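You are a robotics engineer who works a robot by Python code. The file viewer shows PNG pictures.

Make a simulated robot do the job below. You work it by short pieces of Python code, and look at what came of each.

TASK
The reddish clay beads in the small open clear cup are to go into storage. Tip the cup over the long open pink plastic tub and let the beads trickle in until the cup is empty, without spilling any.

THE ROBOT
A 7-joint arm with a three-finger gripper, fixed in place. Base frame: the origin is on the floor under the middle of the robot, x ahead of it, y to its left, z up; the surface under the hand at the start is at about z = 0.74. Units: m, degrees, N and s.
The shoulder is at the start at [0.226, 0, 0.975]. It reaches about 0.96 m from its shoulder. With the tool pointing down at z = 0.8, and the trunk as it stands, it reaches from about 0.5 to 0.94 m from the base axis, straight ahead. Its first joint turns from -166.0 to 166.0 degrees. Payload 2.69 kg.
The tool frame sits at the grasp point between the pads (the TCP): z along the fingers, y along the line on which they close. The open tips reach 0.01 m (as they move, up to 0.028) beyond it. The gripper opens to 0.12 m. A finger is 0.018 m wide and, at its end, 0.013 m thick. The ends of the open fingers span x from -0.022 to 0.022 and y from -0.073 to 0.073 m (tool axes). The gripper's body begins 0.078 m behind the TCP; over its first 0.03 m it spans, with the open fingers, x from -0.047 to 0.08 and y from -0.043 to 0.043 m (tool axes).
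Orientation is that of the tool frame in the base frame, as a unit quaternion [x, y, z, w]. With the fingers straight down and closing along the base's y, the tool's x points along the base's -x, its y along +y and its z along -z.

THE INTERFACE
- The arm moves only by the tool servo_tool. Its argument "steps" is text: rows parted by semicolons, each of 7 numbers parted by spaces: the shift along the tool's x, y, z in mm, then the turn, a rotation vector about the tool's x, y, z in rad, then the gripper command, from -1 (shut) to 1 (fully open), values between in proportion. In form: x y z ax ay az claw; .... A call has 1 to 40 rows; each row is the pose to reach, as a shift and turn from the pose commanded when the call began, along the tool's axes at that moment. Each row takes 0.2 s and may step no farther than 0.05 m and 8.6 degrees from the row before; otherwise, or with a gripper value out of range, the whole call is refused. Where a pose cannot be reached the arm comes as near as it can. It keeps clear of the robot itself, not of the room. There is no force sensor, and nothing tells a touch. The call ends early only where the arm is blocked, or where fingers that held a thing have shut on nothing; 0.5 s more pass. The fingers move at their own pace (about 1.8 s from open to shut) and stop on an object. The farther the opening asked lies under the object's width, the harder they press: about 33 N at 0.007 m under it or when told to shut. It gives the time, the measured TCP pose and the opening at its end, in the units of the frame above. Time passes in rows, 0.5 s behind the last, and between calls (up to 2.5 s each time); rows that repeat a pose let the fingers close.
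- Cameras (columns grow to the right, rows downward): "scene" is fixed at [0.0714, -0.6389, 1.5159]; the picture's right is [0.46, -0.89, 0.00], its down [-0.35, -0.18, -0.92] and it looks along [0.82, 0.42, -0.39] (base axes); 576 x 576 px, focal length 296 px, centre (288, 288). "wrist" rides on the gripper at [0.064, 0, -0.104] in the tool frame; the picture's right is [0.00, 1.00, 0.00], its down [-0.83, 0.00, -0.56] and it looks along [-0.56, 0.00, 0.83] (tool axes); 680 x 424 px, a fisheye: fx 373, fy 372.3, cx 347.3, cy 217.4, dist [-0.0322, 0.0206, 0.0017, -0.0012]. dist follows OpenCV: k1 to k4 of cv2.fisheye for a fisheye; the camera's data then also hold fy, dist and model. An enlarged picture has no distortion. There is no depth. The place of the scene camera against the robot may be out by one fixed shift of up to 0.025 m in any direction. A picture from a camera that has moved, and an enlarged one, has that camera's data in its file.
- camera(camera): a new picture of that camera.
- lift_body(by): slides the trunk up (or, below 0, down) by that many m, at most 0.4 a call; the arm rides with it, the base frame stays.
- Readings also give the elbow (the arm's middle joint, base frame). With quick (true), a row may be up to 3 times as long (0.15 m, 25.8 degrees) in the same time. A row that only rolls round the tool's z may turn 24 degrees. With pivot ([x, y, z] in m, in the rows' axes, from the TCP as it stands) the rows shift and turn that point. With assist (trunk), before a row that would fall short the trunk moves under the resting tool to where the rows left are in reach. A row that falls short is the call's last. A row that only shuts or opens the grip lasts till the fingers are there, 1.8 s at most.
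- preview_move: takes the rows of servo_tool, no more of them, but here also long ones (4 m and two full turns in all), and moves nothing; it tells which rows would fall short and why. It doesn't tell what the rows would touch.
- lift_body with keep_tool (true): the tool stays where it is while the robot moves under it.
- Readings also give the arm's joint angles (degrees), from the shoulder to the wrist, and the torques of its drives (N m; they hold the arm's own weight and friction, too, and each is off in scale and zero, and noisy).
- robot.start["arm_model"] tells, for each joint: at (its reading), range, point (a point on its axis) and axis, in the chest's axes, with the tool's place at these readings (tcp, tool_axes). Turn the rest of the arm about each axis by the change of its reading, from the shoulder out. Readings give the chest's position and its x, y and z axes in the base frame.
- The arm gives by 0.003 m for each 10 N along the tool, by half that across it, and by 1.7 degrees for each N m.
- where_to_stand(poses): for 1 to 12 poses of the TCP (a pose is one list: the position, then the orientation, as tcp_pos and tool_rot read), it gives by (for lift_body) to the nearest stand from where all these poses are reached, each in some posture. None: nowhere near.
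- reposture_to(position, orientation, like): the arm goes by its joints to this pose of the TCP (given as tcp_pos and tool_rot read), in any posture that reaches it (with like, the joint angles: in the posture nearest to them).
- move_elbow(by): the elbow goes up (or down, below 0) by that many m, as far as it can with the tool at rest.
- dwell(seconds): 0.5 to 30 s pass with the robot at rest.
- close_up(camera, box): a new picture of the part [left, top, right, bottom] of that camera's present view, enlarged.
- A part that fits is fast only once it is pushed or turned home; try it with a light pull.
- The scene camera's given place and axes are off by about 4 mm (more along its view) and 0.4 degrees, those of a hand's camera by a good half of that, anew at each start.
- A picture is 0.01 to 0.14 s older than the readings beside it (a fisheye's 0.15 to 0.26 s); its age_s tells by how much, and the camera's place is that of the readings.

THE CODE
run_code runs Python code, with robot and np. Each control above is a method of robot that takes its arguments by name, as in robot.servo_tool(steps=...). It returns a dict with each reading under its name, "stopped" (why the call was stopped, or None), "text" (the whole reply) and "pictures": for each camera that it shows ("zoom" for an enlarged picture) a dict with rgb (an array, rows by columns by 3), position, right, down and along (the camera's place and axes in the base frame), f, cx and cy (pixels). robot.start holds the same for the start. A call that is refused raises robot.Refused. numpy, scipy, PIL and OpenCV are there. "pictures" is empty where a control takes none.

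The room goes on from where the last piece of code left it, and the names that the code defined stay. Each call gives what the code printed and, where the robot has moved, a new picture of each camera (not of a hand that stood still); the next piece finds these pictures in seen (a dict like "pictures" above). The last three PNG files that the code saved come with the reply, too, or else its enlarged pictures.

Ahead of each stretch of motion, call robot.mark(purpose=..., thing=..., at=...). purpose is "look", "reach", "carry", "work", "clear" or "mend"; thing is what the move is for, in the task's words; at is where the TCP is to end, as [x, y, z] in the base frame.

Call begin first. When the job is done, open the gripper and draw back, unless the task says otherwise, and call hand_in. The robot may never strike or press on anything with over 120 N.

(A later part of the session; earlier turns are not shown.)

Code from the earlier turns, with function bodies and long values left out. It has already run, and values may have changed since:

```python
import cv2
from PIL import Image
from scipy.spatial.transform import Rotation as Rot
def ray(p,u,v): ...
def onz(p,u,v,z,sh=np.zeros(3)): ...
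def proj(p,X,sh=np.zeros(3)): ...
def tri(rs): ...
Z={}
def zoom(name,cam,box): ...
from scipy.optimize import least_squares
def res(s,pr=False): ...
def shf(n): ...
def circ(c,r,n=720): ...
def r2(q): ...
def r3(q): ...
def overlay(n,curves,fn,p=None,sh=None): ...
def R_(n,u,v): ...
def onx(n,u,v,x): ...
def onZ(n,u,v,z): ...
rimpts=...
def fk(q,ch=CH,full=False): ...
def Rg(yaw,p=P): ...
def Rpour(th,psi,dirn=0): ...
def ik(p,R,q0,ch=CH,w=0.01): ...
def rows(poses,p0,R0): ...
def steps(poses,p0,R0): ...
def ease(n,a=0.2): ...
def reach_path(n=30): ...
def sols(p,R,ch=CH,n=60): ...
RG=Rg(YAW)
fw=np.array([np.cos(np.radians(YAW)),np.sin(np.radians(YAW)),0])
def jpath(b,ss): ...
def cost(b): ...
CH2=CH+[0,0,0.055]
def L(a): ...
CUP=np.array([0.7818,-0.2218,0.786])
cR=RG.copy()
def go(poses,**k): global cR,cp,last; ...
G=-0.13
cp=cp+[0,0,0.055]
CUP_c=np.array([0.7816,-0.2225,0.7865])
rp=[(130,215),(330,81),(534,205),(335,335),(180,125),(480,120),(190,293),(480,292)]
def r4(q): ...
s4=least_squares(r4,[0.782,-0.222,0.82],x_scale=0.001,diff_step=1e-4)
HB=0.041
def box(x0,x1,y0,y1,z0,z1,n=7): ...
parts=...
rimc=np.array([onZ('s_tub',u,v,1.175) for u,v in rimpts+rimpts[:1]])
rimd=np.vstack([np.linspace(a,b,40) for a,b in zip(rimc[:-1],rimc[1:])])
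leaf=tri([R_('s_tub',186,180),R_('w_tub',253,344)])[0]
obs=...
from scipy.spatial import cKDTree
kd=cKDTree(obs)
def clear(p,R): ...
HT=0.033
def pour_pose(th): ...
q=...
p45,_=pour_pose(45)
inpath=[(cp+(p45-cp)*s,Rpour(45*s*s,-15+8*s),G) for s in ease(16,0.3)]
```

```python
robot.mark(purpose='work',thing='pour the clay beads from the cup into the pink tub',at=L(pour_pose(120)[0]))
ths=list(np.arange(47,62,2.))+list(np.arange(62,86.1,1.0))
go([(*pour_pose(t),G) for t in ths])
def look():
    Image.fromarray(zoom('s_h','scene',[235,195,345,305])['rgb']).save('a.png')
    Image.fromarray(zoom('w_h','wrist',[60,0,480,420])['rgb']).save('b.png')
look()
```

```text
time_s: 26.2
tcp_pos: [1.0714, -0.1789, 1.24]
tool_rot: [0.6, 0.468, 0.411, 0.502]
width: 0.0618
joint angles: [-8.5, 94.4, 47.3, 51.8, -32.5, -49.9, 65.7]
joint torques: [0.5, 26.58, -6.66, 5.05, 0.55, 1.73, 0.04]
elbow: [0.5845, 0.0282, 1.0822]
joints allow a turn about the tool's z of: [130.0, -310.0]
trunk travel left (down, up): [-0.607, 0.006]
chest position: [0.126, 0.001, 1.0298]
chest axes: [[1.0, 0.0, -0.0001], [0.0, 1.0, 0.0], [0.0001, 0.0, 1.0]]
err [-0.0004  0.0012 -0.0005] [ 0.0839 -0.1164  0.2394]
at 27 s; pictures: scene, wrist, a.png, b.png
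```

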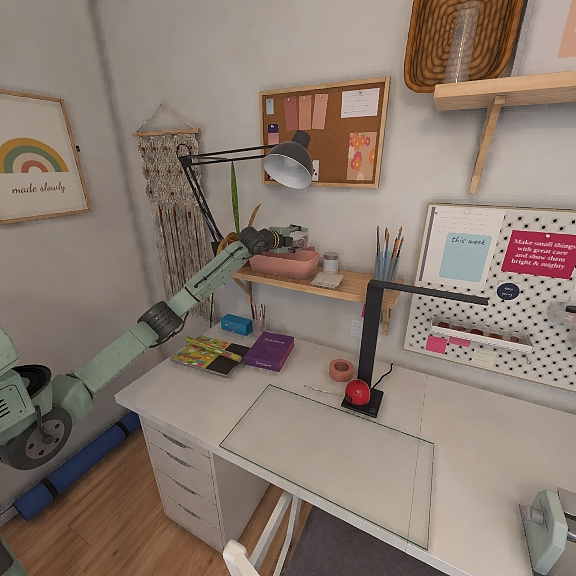

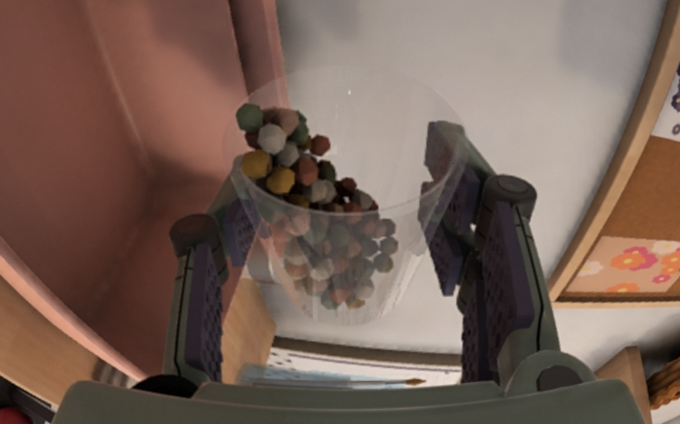

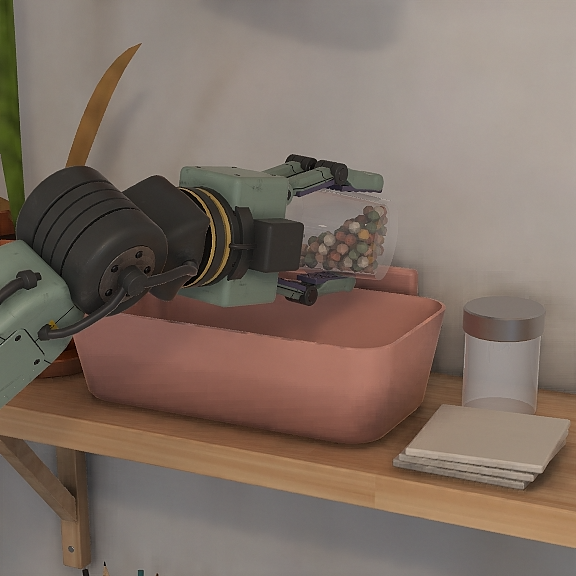

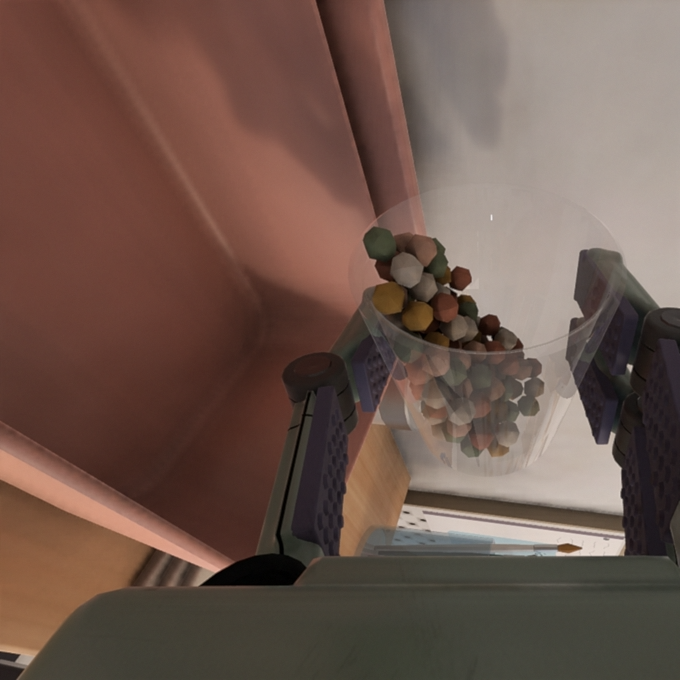

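```python
go([(*pour_pose(t),G) for t in np.arange(86.5,104.1,0.5)])
look()
```

```text
time_s: 35.0
tcp_pos: [1.0713, -0.1678, 1.2413]
tool_rot: [0.523, 0.555, 0.312, 0.567]
width: 0.0618
joint angles: [-8.2, 92.6, 41.7, 52.1, -33.1, -50.7, 52.7]
joint torques: [-0.33, 26.67, -5.84, 5.99, 0.34, 1.82, 0.08]
elbow: [0.584, 0.0288, 1.0746]
joints allow a turn about the tool's z of: [140.0, -300.0]
trunk travel left (down, up): [-0.607, 0.006]
chest position: [0.126, 0.001, 1.0298]
chest axes: [[1.0, 0.0, -0.0001], [0.0, 1.0, 0.0], [0.0001, 0.0, 1.0]]
err [-0.0005  0.0011  0.0002] [ 0.2766 -0.2743  0.2328]
at 37 s; pictures: scene, wrist, a.png, b.png
```

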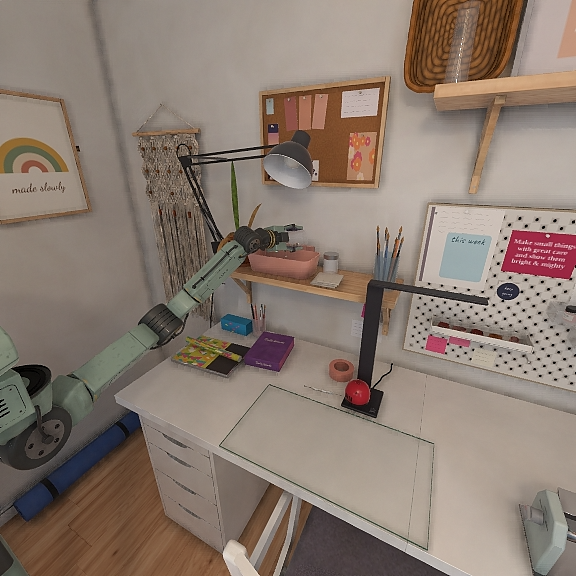

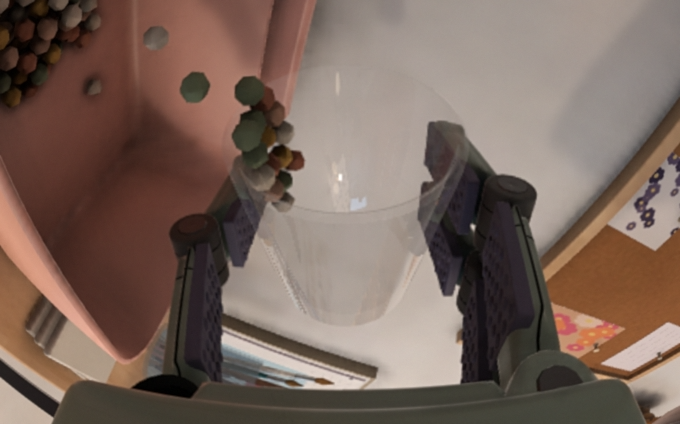

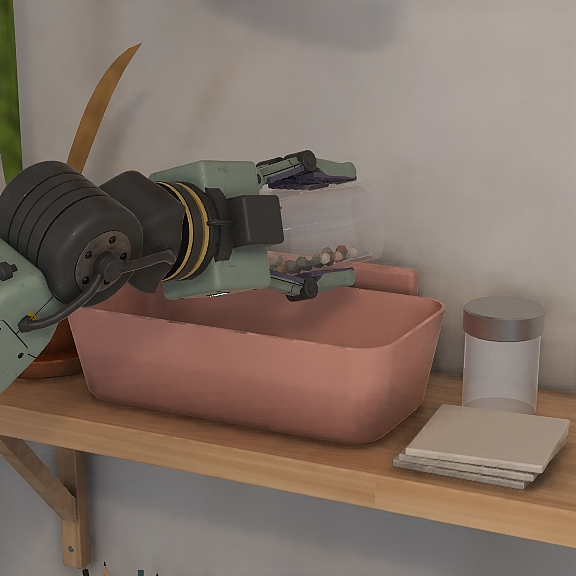

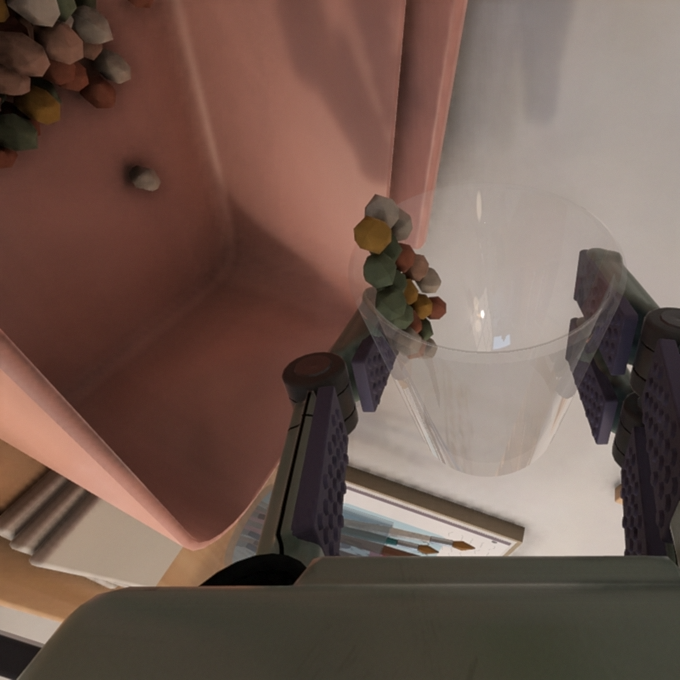

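```python
go([(*pour_pose(t),G) for t in np.arange(104.8,120.1,0.8)])
look()
```

```text
time_s: 44.0
tcp_pos: [1.0707, -0.1583, 1.2451]
tool_rot: [0.446, 0.61, 0.207, 0.622]
width: 0.0618
joint angles: [-8.3, 90.2, 35.3, 53.0, -34.8, -50.1, 43.2]
joint torques: [0.35, 26.65, -5.22, 6.69, 0.31, 1.79, -0.01]
elbow: [0.5845, 0.0293, 1.0595]
joints allow a turn about the tool's z of: [150.0, -290.0]
trunk travel left (down, up): [-0.607, 0.006]
chest position: [0.1259, 0.001, 1.0298]
chest axes: [[1.0, 0.0, 0.0], [0.0, 1.0, 0.0], [0.0, 0.0, 1.0]]
err [-0.0001 -0.0014 -0.0005] [-0.1337 -0.0274  0.1428]
at 44 s; pictures: scene, wrist, a.png, b.png
```

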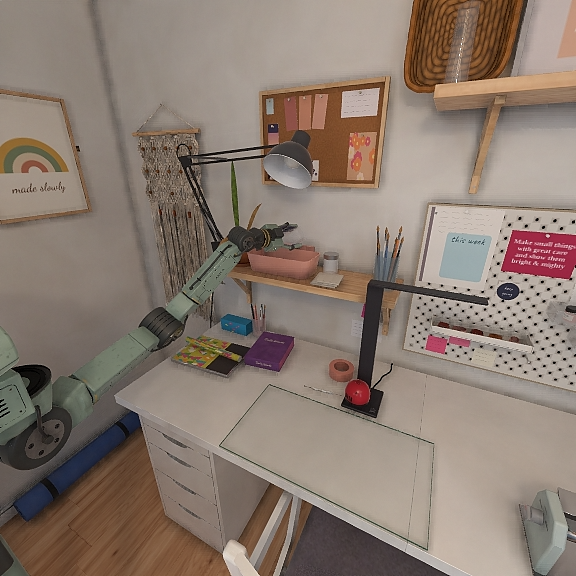

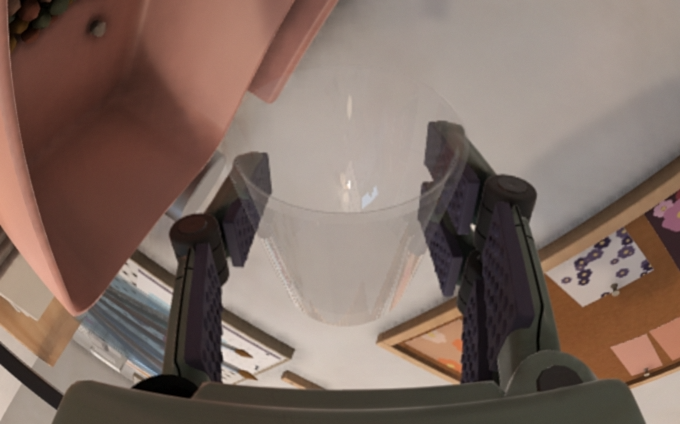

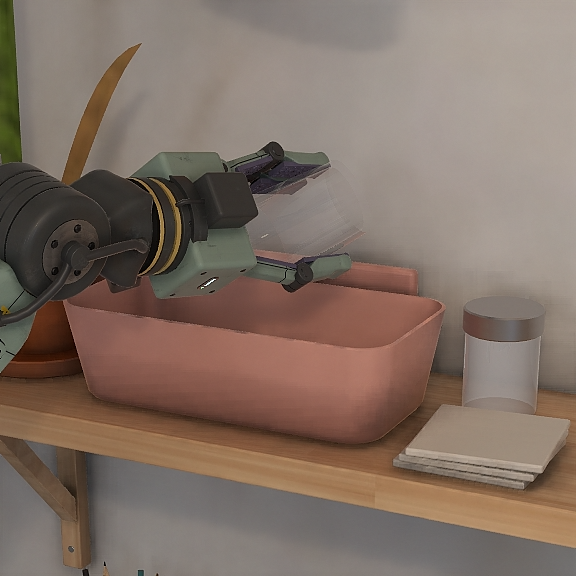

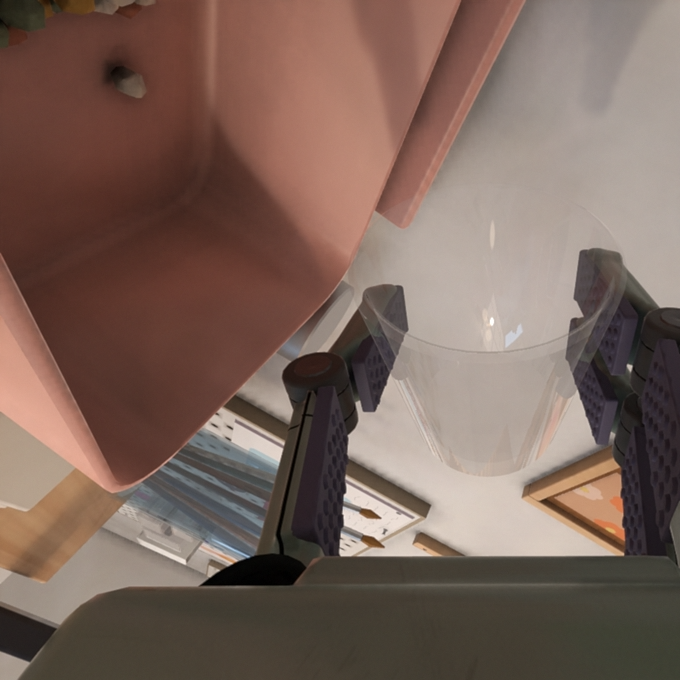

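```python
OUT=np.array([0.955,-0.18,1.252])
back=[]
for s in ease(22,0.15):
    th=120*(1-s)
    if th>=45:
        p,R=pour_pose(th)
    else:
        p,R=p45.copy(),Rpour(th,-15+8*th/45)
    w=np.clip((75-th)/75,0,1)**1.5
    back.append((p*(1-w)+OUT*w,R,G))
print([min(clear(p,R).values()) for p,R,g in back],steps(back,cp,cR))
def down_path(p0,end,n):
    c1=np.array([0.80,-0.195,1.25]);c2=np.array([end[0],end[1],1.12])
    return [((1-s)**3*p0+3*s*(1-s)**2*c1+3*s*s*(1-s)*c2+s**3*end,RG,G) for s in ease(n,0.3)]
dn=down_path(OUT,CUP,24)
q=np.radians(last['joint angles'])
for i,(p,R,g) in enumerate(back+dn):
    q,e=ik(p,R,q,CH2)
    if i%3==0: print(i,p,np.degrees(q).round(0),fk(q,CH2,True)[2][[3,5]].round(2).tolist())
pv=robot.preview_move(steps=rows(back,cp,cR))['text'];print(pv)
if 'every row' in pv and min(min(clear(p,R).values()) for p,R,g in back)>0.015:
    robot.mark(purpose='carry',thing='empty clear cup, back to its place on the desk',at=L(CUP))
    go(back)
    Image.fromarray(zoom('w_h','wrist',[0,0,520,424])['rgb']).save('b.png')
```

```text
[0.024, 0.025, 0.022, 0.02, 0.019, 0.02, 0.019, 0.019, 0.019, 0.019, 0.021, 0.024, 0.026, 0.028, 0.024, 0.023, 0.025, 0.028, 0.033, 0.037, 0.04, 0.041] [0.0135 7.0396]
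0 [ 1.0709 -0.1577  1.2453] [ -8.  90.  36.  53. -35. -50.  44.] [[0.59, 0.03, 1.06], [0.85, -0.09, 1.28]]
3 [ 1.0717 -0.1683  1.2414] [ -8.  92.  41.  52. -33. -51.  52.] [[0.58, 0.03, 1.07], [0.85, -0.11, 1.28]]
6 [ 1.0718 -0.1803  1.2405] [ -8.  95.  47.  52. -33. -50.  66.] [[0.58, 0.03, 1.08], [0.85, -0.13, 1.28]]
9 [ 1.0663 -0.1881  1.2416] [-11.  96.  53.  54. -36. -48.  83.] [[0.58, 0.04, 1.09], [0.84, -0.13, 1.27]]
12 [ 1.0434 -0.189   1.2442] [-16.  97.  58.  62. -42. -47. 100.] [[0.58, 0.07, 1.09], [0.82, -0.12, 1.28]]
15 [ 1.0124 -0.1859  1.247 ] [-21. 101.  62.  69. -48. -52. 115.] [[0.56, 0.1, 1.11], [0.79, -0.12, 1.29]]
18 [ 0.9743 -0.182   1.2503] [-26. 105.  64.  75. -54. -58. 130.] [[0.55, 0.12, 1.14], [0.76, -0.12, 1.31]]
21 [ 0.955 -0.18   1.252] [-28. 108.  65.  78. -57. -61. 136.] [[0.54, 0.13, 1.15], [0.74, -0.12, 1.32]]
24 [ 0.9383 -0.1817  1.2512] [-29. 108.  65.  82. -56. -63. 134.] [[0.54, 0.14, 1.16], [0.72, -0.12, 1.32]]
27 [ 0.8945 -0.1874  1.2424] [-33. 108.  63.  92. -55. -67. 128.] [[0.53, 0.16, 1.15], [0.68, -0.13, 1.32]]
30 [ 0.844  -0.1968  1.2079] [-37. 106.  64. 105. -52. -71. 119.] [[0.52, 0.18, 1.14], [0.63, -0.14, 1.28]]
33 [ 0.8103 -0.2065  1.1435] [-38. 102.  68. 117. -45. -74. 111.] [[0.52, 0.19, 1.12], [0.59, -0.15, 1.22]]
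36 [ 0.7914 -0.2148  1.0474] [-39.  95.  78. 125. -32. -76. 102.] [[0.53, 0.2, 1.07], [0.58, -0.16, 1.12]]
39 [ 0.7834 -0.2201  0.9218] [-39.  85.  94. 128. -13. -75.  95.] [[0.53, 0.2, 1.0], [0.57, -0.16, 0.99]]
42 [ 0.7819 -0.2217  0.8224] [-39.  77. 106. 124.   2. -72.  90.] [[0.52, 0.19, 0.94], [0.57, -0.16, 0.9]]
45 [ 0.7818 -0.2218  0.786 ] [-39.  74. 109. 121.   7. -71.  88.] [[0.51, 0.19, 0.92], [0.57, -0.16, 0.86]]
every row is in reach
time_s: 48.7
tcp_pos: [0.9552, -0.1799, 1.2513]
tool_rot: [0.803, -0.107, 0.582, 0.077]
width: 0.0618
joint angles: [-27.7, 108.0, 65.6, 78.0, -57.0, -61.0, 136.3]
joint torques: [-0.29, 20.05, -9.35, -0.59, 1.07, 1.38, -0.09]
elbow: [0.5383, 0.129, 1.1553]
joints allow a turn about the tool's z of: [40.0, -360.0]
trunk travel left (down, up): [-0.607, 0.006]
chest position: [0.1259, -0.001, 1.0304]
chest axes: [[1.0, 0.0, 0.0], [0.0, 1.0, 0.0002], [0.0, -0.0002, 1.0]]
err [ 0.0002  0.0001 -0.0007] [ 0.0851  0.1209 -0.1431]
at 49 s; pictures: scene, wrist, b.png
```

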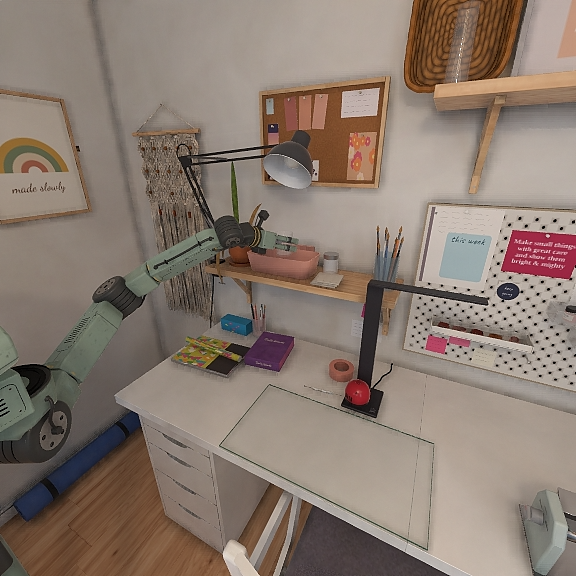

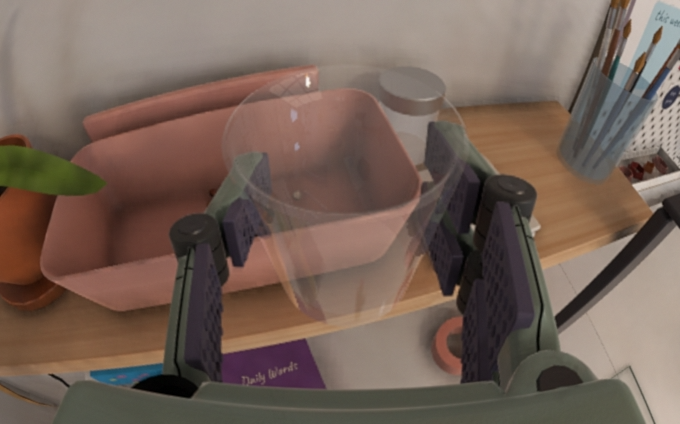

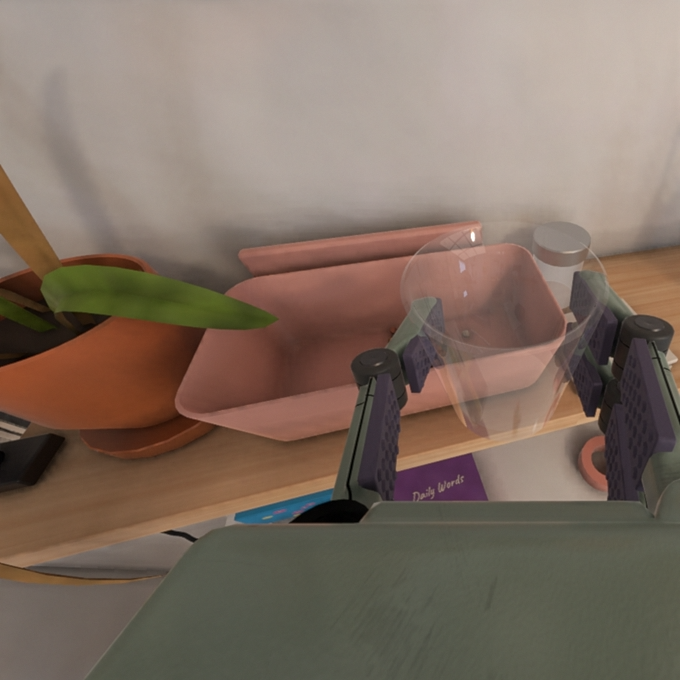

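```python
dn=down_path(cp.copy(),CUP+[0,0,0.006],24)+[(CUP+[0,0,h],RG,G) for h in (0.0035,0.0015,0.0)]
pv=robot.preview_move(steps=rows(dn,cp,cR))['text'];print(pv,steps(dn,cp,cR))
if 'every row' in pv:
    go(dn)
    Image.fromarray(zoom('s_h','scene',[215,330,315,430])['rgb']).save('a.png')
    Image.fromarray(zoom('w_h','wrist',[170,40,530,400])['rgb']).save('b.png')
```

```text
every row is in reach [0.0429 0.    ]
time_s: 54.3
tcp_pos: [0.7821, -0.2212, 0.7857]
tool_rot: [0.803, -0.107, 0.581, 0.078]
width: 0.0618
joint angles: [-38.4, 75.4, 110.2, 121.3, 7.0, -70.4, 86.7]
joint torques: [-0.08, 14.07, -9.99, 3.54, 1.64, -0.1, -0.08]
elbow: [0.5154, 0.1892, 0.9295]
joints allow a turn about the tool's z of: [140.0, -330.0]
trunk travel left (down, up): [-0.607, 0.006]
chest position: [0.1263, 0.001, 1.0322]
chest axes: [[1.0, 0.0, -0.0001], [0.0, 1.0, 0.0], [0.0001, 0.0, 1.0]]
err [ 0.0003  0.0006 -0.0003] [ 0.0053  0.225  -0.2188]
at 54 s; pictures: scene, wrist, a.png, b.png
```

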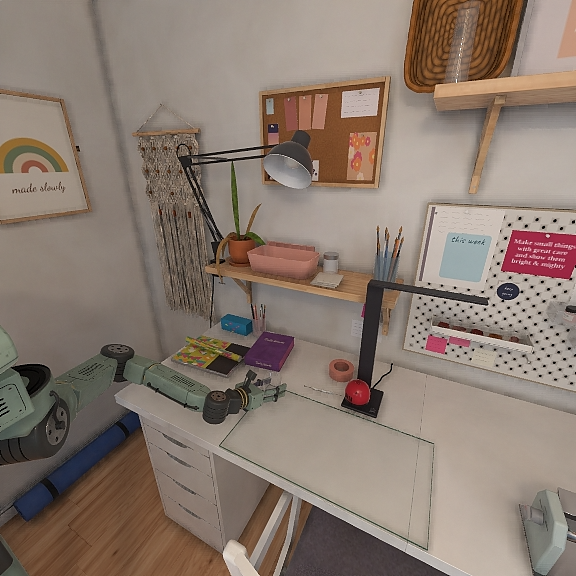

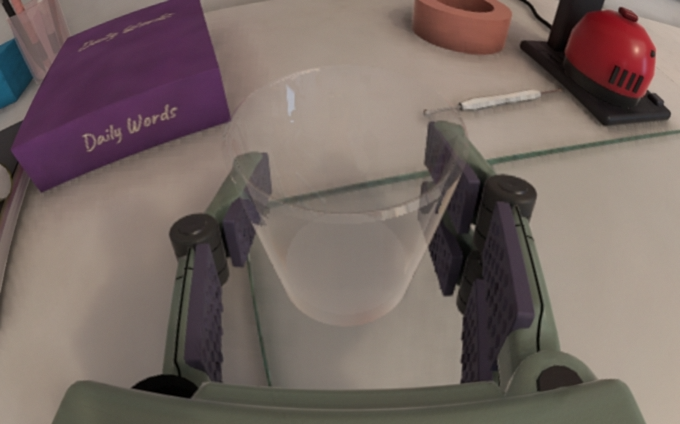

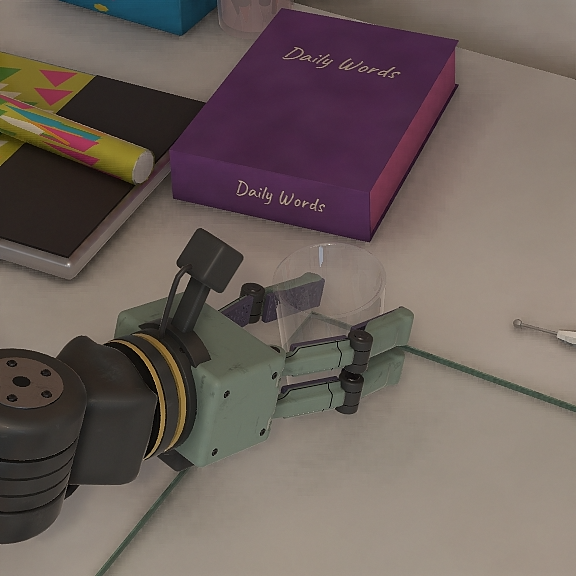

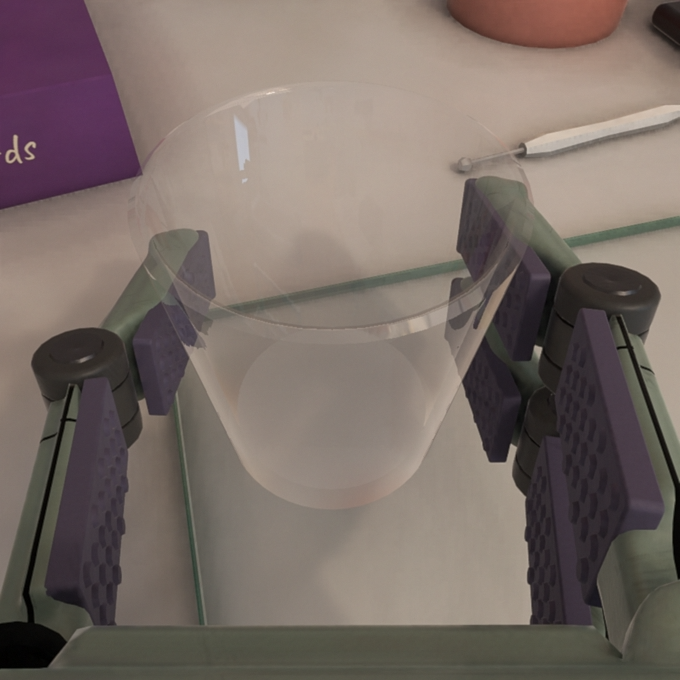

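```python
END=CUP-0.075*fw+[0,0,0.14]
mid=CUP-0.06*fw+[0,0,0.03]
path=[(CUP,RG,0.5)]+[((1-s)**2*CUP+2*s*(1-s)*mid+s*s*END,RG,min(1,0.65+0.15*i)) for i,s in enumerate(ease(10,0.3))]
pv=robot.preview_move(steps=rows(path,cp,cR))['text'];print(pv)
if 'every row' in pv:
    robot.mark(purpose='clear',thing='empty clear cup',at=L(END))
    go(path)
    Image.fromarray(zoom('s_f1','scene',[210,200,350,340])['rgb']).save('a.png')
    Image.fromarray(zoom('s_f2','scene',[160,270,400,510])['rgb']).save('b.png')
    d=np.abs(cv2.GaussianBlur(Z['s_f1']['rgb'],(5,5),0).astype(int)-cv2.GaussianBlur(Z['s_shelf']['rgb'],(5,5),0))
    Image.fromarray(np.clip(d*5,0,255).astype(np.uint8)).save('c.png')
```

```text
every row is in reach
time_s: 57.5
tcp_pos: [0.7091, -0.201, 0.9265]
tool_rot: [0.803, -0.103, 0.582, 0.076]
width: 0.1195
joint angles: [-42.5, 84.5, 94.5, 141.2, -11.5, -84.7, 93.2]
joint torques: [0.27, 12.71, -8.52, 1.36, 1.56, 0.19, -0.03]
elbow: [0.5155, 0.2161, 0.9948]
joints allow a turn about the tool's z of: [110.0, -340.0]
trunk travel left (down, up): [-0.607, 0.006]
chest position: [0.1262, 0.001, 1.0322]
chest axes: [[1.0, 0.0, 0.0], [0.0, 1.0, 0.0], [0.0, 0.0, 1.0]]
err [-0.0003  0.0014  0.0005] [-0.0901  0.1441  0.2913]
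at 58 s; pictures: scene, wrist, a.png, b.png, c.png
```

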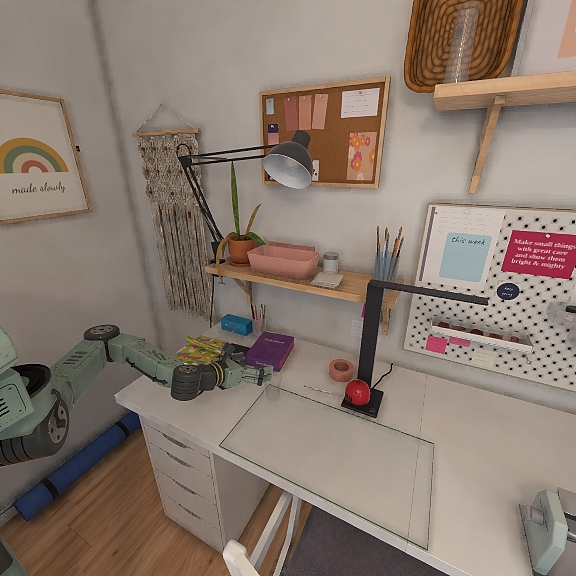

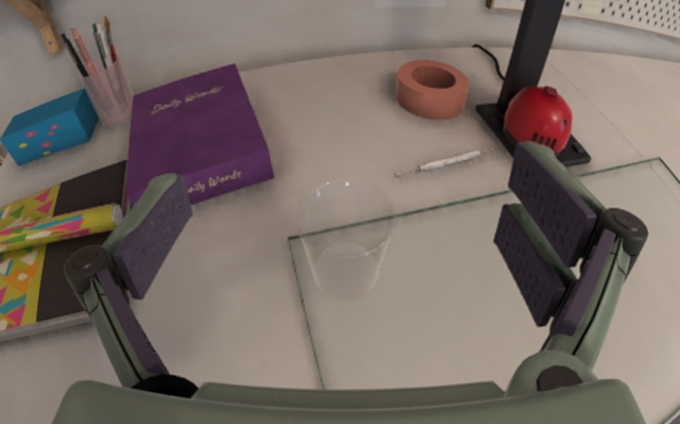

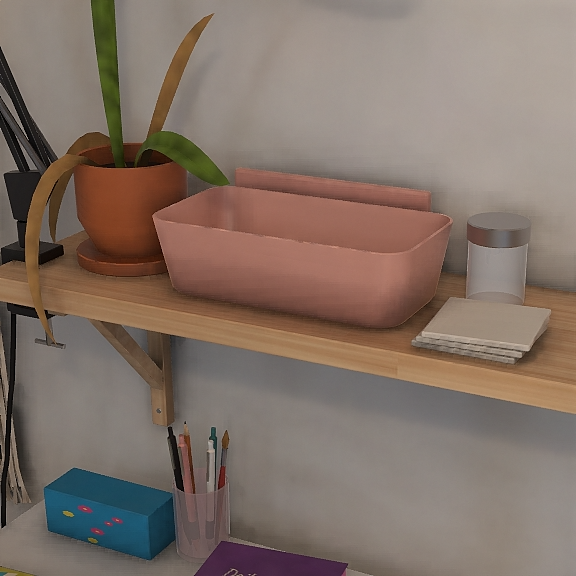

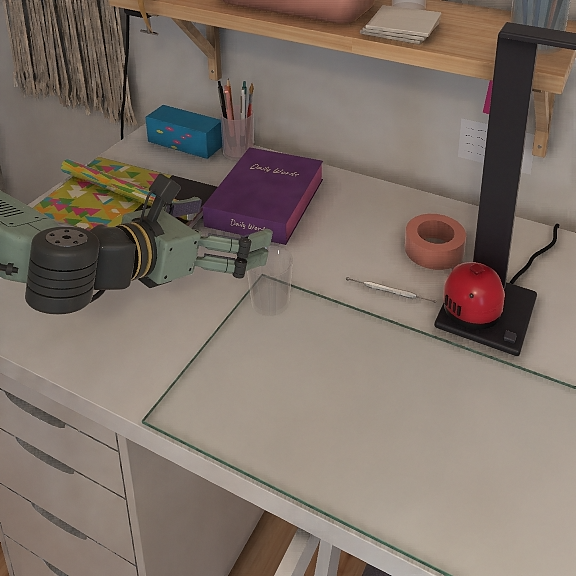

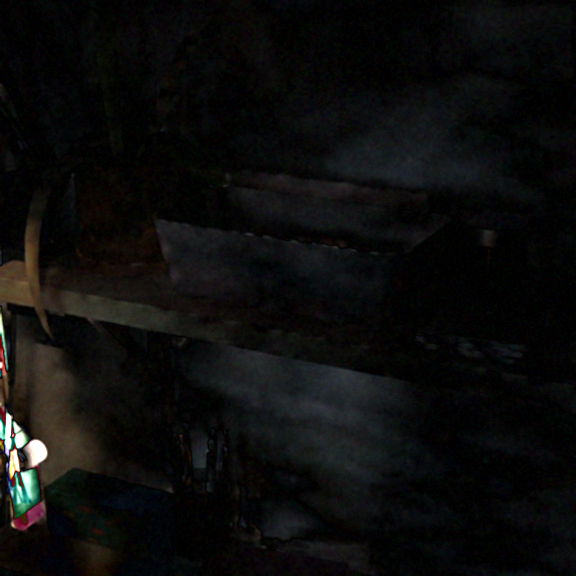

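Request:
hand_in()

```text
Handed in.
```

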